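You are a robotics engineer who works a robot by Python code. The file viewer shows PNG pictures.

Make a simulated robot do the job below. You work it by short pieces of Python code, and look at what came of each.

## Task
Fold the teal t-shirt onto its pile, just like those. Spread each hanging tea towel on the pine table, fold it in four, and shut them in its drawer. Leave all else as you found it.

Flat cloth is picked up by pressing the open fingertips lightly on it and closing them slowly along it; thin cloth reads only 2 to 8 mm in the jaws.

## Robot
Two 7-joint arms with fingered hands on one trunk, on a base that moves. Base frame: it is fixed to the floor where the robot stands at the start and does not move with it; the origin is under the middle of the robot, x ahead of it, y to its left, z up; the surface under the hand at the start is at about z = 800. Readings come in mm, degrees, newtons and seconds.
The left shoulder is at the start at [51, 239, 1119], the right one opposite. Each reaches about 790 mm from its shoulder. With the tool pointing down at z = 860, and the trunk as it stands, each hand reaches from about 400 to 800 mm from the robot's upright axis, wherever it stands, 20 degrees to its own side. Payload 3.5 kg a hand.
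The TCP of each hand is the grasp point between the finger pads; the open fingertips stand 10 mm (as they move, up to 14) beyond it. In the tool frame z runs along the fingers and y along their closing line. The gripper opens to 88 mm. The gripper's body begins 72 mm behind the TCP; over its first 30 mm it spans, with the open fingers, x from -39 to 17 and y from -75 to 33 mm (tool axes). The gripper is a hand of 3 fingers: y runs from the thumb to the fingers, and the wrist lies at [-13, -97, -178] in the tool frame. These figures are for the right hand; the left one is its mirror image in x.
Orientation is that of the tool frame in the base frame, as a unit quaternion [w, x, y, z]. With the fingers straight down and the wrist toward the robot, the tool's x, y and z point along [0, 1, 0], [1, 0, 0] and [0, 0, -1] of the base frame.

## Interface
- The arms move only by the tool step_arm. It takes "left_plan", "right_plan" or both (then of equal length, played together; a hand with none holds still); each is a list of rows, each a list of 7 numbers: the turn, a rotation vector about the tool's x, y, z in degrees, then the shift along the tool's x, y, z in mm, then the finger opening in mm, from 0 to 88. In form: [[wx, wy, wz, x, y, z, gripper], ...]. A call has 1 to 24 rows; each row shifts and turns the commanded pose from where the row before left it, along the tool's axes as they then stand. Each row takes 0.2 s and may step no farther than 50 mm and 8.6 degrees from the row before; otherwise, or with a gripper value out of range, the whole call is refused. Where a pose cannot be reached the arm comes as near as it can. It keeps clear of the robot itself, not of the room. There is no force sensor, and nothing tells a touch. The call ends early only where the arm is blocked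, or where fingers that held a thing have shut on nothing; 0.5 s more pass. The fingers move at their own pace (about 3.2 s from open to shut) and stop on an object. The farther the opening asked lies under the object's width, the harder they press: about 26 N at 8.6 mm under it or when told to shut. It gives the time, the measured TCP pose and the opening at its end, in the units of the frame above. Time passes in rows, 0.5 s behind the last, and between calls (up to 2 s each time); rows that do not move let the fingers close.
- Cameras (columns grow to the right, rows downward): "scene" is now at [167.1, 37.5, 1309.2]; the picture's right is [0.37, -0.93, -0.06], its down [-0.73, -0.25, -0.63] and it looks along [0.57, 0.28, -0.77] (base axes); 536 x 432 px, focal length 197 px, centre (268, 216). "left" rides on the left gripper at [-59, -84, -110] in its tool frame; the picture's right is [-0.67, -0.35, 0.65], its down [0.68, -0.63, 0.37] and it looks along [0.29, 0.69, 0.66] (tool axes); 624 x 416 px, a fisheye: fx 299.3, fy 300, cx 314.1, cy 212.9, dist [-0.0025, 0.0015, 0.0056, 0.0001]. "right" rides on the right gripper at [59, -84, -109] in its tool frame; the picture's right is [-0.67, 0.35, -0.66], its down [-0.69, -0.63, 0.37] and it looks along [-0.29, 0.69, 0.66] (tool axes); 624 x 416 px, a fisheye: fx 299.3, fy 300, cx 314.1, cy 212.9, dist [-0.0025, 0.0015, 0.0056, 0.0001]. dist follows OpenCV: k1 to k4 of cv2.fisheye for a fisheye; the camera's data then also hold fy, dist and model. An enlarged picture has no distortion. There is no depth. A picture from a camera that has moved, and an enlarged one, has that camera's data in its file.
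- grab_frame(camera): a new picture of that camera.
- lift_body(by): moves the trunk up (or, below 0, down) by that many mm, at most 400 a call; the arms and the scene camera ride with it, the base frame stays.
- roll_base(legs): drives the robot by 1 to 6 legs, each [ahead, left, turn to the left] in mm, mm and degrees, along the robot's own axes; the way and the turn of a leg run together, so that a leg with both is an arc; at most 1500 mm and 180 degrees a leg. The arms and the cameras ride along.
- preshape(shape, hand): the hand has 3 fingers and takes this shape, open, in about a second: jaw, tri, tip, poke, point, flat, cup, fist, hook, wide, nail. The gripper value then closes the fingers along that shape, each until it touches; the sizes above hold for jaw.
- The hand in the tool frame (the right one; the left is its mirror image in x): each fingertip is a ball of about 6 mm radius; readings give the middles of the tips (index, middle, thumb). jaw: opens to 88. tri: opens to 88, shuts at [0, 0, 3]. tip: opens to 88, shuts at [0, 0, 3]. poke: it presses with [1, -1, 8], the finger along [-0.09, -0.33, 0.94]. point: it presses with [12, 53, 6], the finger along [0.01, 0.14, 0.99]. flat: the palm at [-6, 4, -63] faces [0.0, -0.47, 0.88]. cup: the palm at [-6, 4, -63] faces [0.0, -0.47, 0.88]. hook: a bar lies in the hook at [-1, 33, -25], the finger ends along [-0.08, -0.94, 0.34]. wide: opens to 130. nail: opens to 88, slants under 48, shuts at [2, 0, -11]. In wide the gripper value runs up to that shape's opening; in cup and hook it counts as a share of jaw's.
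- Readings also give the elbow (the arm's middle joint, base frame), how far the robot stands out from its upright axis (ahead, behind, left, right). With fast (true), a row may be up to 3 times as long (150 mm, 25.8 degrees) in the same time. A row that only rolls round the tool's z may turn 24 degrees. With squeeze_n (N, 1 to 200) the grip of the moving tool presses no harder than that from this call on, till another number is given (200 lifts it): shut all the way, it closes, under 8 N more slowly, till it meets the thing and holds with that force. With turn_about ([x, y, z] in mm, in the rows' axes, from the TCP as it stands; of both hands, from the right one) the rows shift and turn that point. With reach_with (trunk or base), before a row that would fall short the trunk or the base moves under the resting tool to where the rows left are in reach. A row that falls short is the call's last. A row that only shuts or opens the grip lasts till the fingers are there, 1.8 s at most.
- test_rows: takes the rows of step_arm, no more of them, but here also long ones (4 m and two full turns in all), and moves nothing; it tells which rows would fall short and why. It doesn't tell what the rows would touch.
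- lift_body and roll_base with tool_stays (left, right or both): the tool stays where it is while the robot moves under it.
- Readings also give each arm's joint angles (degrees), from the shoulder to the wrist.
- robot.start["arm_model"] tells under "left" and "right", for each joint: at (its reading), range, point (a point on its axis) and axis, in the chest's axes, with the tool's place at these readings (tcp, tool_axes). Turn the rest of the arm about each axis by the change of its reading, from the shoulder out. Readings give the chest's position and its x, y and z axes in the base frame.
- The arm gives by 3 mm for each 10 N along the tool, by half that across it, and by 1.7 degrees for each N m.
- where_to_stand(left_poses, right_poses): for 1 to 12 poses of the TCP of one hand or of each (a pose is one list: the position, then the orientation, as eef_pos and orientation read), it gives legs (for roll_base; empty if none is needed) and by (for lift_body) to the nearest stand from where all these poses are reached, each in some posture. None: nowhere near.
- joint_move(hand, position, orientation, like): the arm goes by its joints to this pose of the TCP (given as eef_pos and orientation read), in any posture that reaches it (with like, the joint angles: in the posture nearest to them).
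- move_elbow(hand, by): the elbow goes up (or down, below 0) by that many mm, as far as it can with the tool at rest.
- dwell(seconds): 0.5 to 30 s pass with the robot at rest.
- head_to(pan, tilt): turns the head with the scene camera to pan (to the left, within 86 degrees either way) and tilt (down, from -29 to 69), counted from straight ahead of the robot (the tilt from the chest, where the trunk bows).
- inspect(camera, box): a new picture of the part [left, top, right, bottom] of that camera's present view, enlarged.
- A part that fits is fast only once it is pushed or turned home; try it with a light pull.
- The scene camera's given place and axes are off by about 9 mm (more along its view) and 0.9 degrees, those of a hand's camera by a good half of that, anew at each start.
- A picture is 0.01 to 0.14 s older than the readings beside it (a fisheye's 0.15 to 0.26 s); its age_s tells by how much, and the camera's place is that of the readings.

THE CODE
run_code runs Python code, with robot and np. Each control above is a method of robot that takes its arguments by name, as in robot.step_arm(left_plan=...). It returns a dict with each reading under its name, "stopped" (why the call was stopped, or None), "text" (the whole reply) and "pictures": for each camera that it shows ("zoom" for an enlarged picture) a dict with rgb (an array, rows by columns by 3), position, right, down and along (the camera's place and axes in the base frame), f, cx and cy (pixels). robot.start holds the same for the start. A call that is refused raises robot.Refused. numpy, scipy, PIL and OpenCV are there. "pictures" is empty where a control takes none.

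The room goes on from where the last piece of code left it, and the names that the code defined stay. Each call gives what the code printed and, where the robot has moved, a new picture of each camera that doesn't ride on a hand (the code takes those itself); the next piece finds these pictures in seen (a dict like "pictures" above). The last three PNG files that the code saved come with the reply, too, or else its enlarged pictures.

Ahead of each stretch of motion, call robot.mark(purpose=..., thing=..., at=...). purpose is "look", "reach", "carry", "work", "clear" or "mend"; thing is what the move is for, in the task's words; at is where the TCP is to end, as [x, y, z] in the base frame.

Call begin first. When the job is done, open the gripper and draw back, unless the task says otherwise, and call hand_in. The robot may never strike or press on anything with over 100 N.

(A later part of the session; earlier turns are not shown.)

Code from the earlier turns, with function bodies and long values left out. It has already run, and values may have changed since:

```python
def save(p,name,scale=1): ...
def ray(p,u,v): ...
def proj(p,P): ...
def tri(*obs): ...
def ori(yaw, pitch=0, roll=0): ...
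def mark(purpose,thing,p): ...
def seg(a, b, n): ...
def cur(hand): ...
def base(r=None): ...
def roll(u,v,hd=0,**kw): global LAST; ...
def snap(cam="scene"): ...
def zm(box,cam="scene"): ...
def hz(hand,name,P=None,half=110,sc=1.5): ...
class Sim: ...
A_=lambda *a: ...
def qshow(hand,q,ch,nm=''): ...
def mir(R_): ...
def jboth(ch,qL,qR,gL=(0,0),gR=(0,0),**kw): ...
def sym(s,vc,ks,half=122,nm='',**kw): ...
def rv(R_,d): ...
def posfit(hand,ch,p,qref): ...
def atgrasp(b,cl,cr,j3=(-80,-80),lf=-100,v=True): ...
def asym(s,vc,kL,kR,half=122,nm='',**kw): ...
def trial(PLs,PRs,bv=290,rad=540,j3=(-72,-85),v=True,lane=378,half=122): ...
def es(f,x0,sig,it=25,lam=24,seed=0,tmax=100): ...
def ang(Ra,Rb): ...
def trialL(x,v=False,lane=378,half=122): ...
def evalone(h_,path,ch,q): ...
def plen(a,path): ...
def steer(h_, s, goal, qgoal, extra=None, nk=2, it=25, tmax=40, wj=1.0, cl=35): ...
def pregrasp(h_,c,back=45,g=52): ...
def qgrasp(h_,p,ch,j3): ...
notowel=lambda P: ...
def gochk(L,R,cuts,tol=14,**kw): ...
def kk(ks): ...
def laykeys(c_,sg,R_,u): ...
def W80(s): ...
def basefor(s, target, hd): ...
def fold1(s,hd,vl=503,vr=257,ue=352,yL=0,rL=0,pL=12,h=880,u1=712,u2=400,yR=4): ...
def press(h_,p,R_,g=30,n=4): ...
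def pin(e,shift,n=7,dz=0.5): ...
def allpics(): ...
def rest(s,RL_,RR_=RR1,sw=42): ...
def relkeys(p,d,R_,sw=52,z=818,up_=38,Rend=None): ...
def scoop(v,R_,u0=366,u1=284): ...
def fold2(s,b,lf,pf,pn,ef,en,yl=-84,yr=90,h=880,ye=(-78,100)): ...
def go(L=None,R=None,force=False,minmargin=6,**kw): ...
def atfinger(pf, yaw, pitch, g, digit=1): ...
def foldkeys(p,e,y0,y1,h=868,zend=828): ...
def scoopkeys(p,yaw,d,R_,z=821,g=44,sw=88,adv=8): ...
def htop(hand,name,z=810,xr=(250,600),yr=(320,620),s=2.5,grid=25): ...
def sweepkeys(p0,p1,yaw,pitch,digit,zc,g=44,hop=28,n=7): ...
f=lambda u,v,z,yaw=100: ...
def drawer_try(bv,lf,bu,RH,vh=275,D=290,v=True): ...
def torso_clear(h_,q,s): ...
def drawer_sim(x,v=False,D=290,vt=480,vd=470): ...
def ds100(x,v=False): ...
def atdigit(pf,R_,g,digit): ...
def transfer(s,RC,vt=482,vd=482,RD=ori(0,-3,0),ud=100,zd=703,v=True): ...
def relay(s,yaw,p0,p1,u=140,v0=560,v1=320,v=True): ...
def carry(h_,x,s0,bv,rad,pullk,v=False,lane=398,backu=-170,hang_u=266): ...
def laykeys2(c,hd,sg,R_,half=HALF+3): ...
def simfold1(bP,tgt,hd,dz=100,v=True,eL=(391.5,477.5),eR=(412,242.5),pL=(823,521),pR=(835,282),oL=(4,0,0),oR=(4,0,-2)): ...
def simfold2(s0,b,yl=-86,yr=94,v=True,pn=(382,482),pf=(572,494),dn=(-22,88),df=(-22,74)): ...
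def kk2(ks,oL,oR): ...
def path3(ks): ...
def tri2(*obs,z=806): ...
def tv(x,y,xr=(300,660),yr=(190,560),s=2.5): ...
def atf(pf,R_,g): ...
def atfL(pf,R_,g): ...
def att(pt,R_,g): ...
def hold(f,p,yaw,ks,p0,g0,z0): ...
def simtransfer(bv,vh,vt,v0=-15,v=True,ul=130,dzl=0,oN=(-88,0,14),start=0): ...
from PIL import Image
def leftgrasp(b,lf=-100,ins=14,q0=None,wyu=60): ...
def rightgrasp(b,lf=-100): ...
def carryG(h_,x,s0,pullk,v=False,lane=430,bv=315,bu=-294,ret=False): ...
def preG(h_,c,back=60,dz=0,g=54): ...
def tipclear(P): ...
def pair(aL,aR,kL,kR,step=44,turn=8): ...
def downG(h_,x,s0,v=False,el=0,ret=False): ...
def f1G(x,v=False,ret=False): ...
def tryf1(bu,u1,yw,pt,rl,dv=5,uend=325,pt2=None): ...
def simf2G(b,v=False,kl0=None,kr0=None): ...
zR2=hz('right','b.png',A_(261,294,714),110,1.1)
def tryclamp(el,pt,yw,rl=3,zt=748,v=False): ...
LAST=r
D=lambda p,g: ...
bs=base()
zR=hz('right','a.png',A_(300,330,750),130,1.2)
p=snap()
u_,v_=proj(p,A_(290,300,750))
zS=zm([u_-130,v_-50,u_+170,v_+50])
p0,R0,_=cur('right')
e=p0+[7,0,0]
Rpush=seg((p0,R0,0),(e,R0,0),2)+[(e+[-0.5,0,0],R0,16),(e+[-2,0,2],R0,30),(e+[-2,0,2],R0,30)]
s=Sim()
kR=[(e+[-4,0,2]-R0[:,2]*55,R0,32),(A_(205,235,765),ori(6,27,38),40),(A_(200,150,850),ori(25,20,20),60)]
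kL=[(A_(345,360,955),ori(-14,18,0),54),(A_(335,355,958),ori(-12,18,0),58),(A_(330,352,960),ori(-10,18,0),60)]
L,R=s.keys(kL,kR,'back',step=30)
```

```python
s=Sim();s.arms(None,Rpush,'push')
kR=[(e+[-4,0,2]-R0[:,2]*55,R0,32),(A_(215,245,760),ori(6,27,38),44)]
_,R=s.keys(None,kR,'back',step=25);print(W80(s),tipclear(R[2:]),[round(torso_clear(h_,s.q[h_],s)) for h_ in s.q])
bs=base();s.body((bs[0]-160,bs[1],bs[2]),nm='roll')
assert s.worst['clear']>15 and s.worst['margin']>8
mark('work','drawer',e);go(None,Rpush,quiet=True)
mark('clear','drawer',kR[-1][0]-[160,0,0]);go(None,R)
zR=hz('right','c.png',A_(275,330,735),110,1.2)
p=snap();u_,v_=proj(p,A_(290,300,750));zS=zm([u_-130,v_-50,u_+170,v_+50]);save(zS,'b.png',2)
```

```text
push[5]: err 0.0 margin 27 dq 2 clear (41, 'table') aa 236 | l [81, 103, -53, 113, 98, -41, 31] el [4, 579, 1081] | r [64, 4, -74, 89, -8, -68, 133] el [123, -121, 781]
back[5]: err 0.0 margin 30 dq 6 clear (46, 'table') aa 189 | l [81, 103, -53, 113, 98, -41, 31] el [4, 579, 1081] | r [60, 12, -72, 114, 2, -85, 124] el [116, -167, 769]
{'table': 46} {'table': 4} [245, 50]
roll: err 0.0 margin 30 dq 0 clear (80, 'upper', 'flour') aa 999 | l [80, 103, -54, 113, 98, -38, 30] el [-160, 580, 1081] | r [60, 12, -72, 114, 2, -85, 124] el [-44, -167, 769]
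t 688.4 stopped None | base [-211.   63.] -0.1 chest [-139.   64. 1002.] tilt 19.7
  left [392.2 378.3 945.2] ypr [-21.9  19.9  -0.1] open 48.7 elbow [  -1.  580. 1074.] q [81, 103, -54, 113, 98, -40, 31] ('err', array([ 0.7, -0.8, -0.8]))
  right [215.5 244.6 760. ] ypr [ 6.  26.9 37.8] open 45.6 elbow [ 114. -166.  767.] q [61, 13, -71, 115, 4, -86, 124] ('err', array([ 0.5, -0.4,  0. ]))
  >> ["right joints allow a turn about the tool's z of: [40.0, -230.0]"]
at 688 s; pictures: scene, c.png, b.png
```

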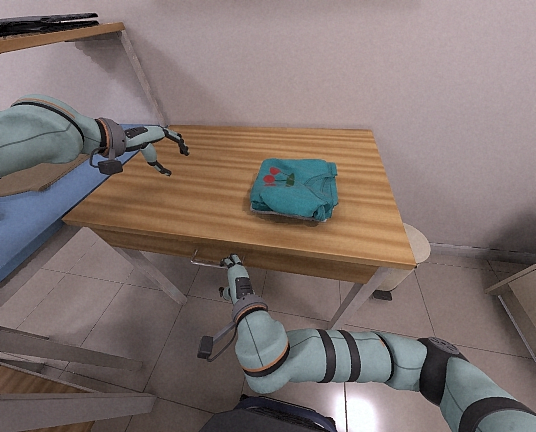

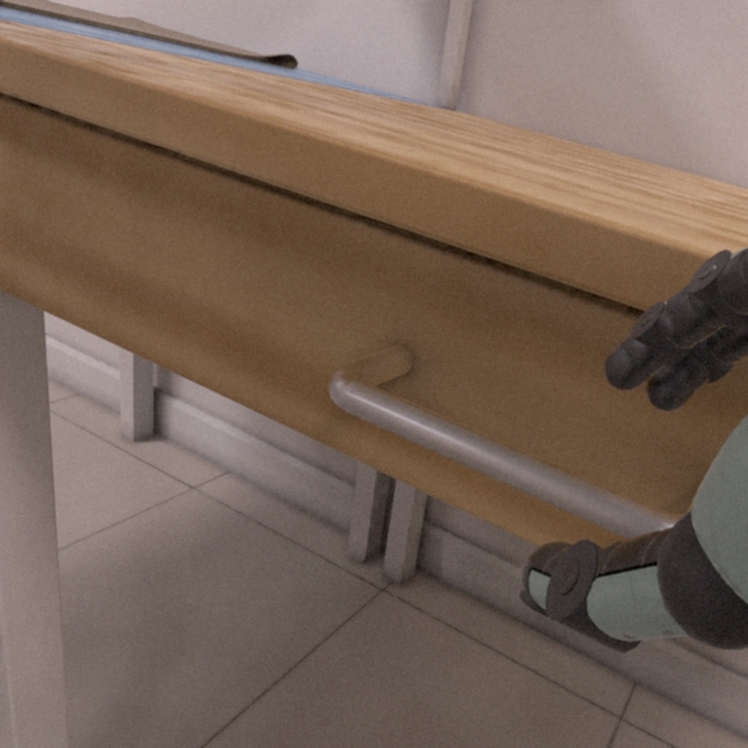

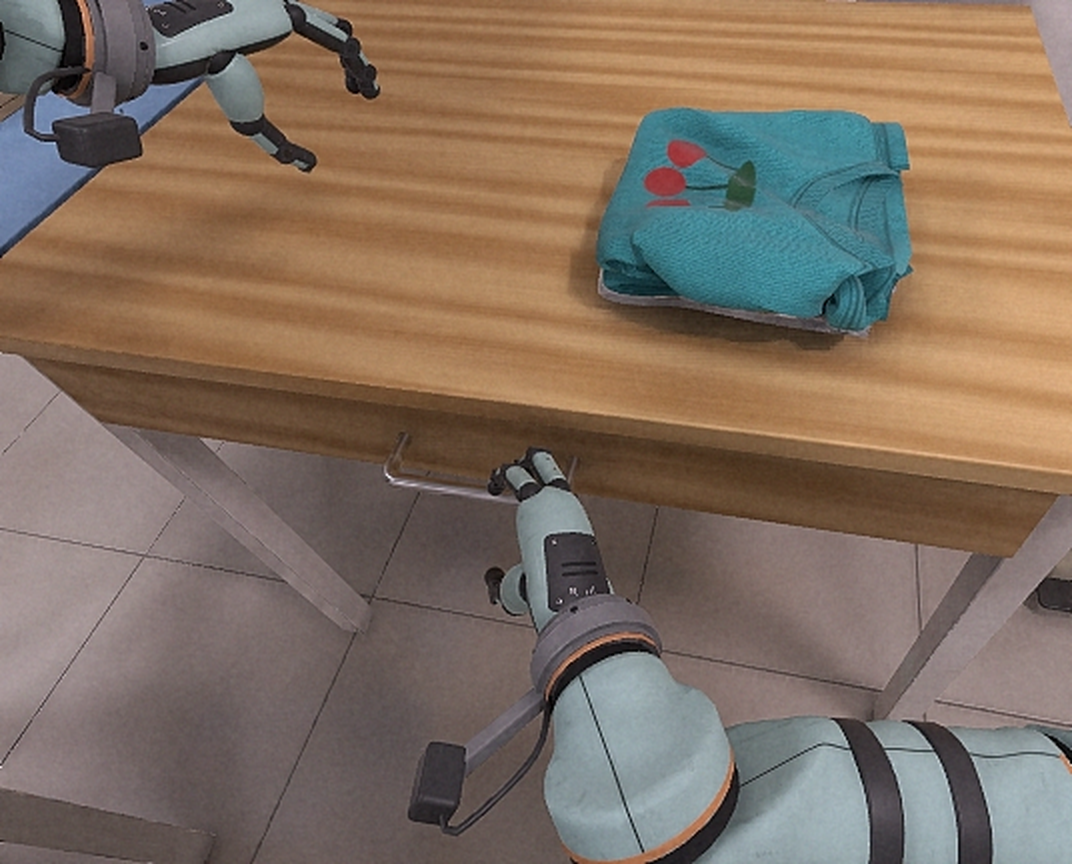

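```python
t1=tri((zS,389/2,476/2),(zR,344/1.2,391/1.2));t2=tri((zS,404/2,436/2),(zR,399/1.2,359/1.2));print(t1,t2)
assert t1[0][0]>260
bs=base();roll(bs[0]-170,bs[1],bs[2])
p=snap();save(p,'a.png',2)
s0p=robot.start['pictures']['scene'];Image.fromarray(s0p['rgb']).resize((1072,864),Image.LANCZOS).save('b.png')
save(zm([0,0,200,300]),'c.png',1.6)
```

```text
(array([263.7, 363.4, 714.8]), [0.4, 0.4]) (array([297.6, 365.9, 717.7]), [0.1, 0.1])
t 690.5 stopped None | base [-385.   66.] 0.2 chest [-309.   64. 1002.] tilt 19.7
  left [222.2 378.7 944.6] ypr [-21.9  19.9  -0.1] open 48.7 elbow [-172.  580. 1074.] q [81, 102, -54, 113, 98, -41, 31] ('err', array([0., 0., 0.]))
  right [ 44.9 244.7 759.3] ypr [ 6.  26.9 37.8] open 44.6 elbow [ -57. -166.  767.] q [60, 13, -71, 115, 4, -86, 124] ('err', array([0., 0., 0.]))
at 690 s; pictures: scene, a.png, b.png, c.png
```

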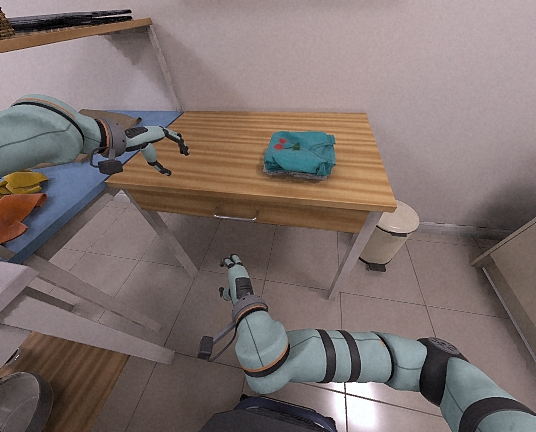

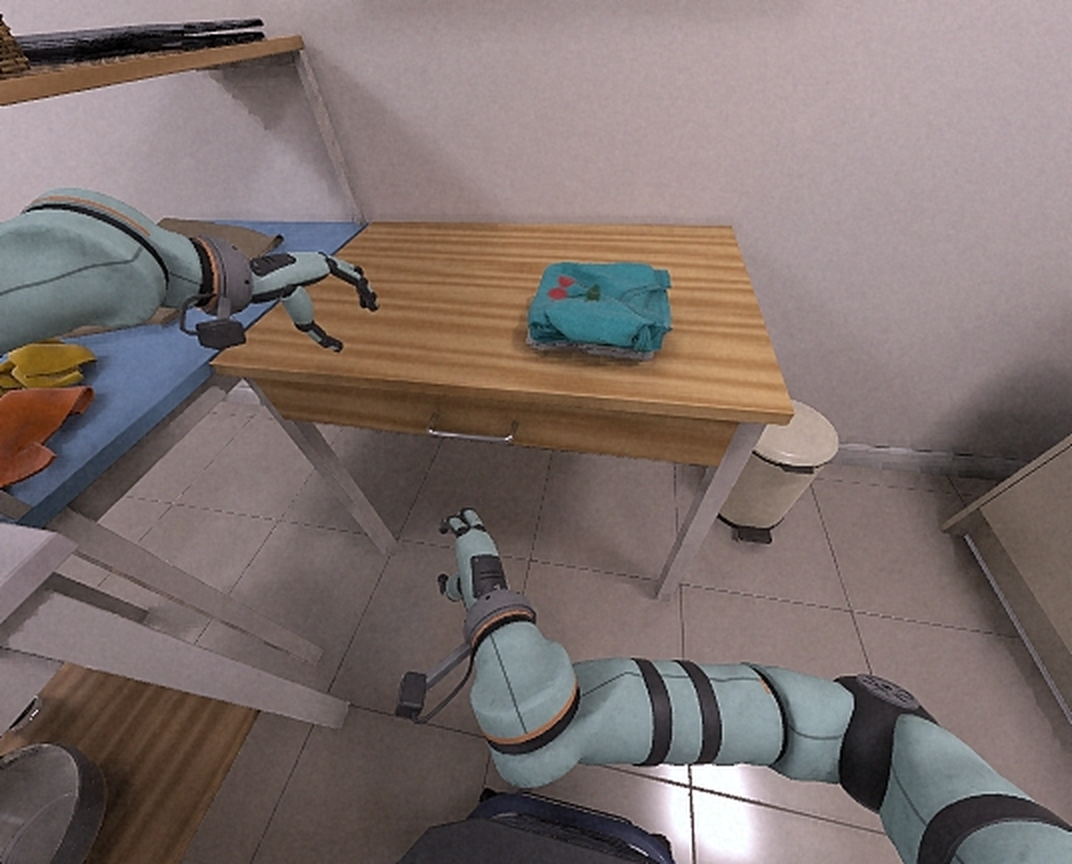

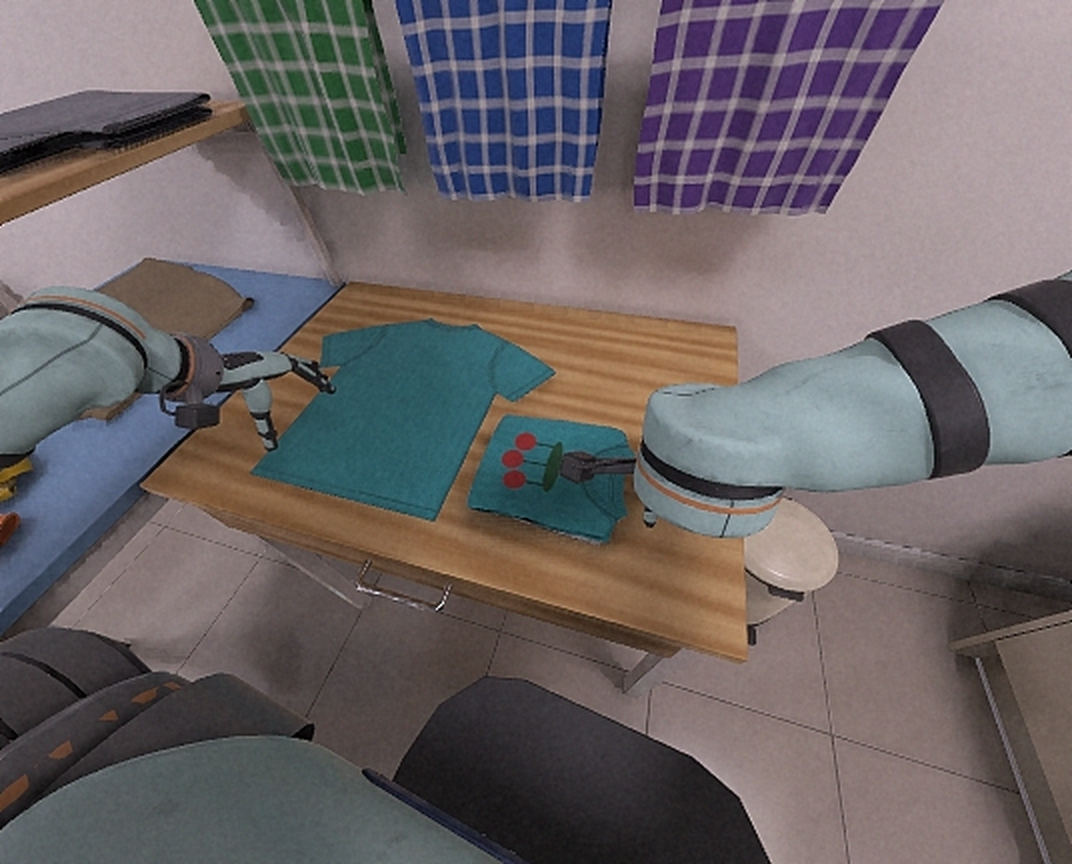

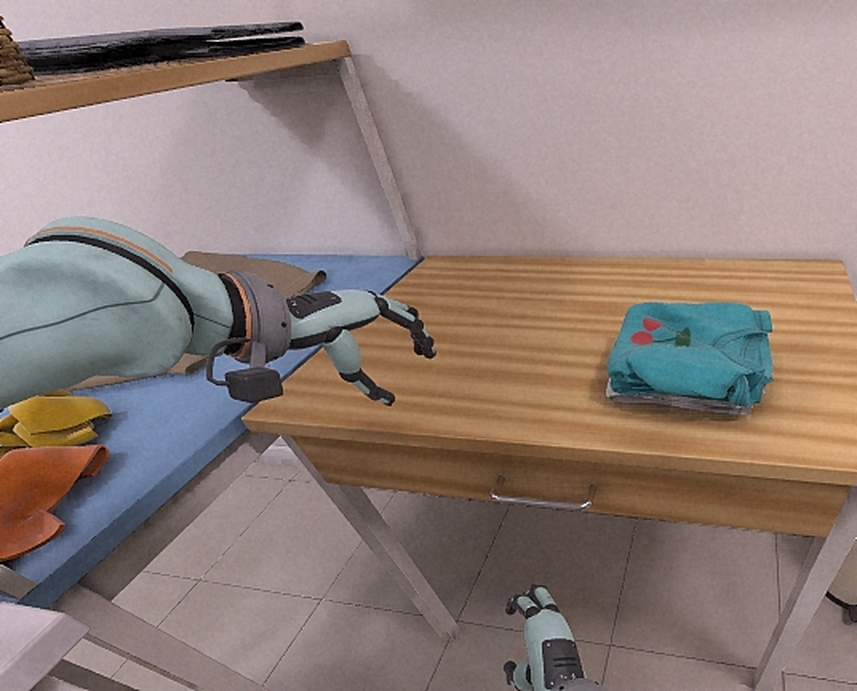

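Request:
hand_in()

```text
Handed in.
```

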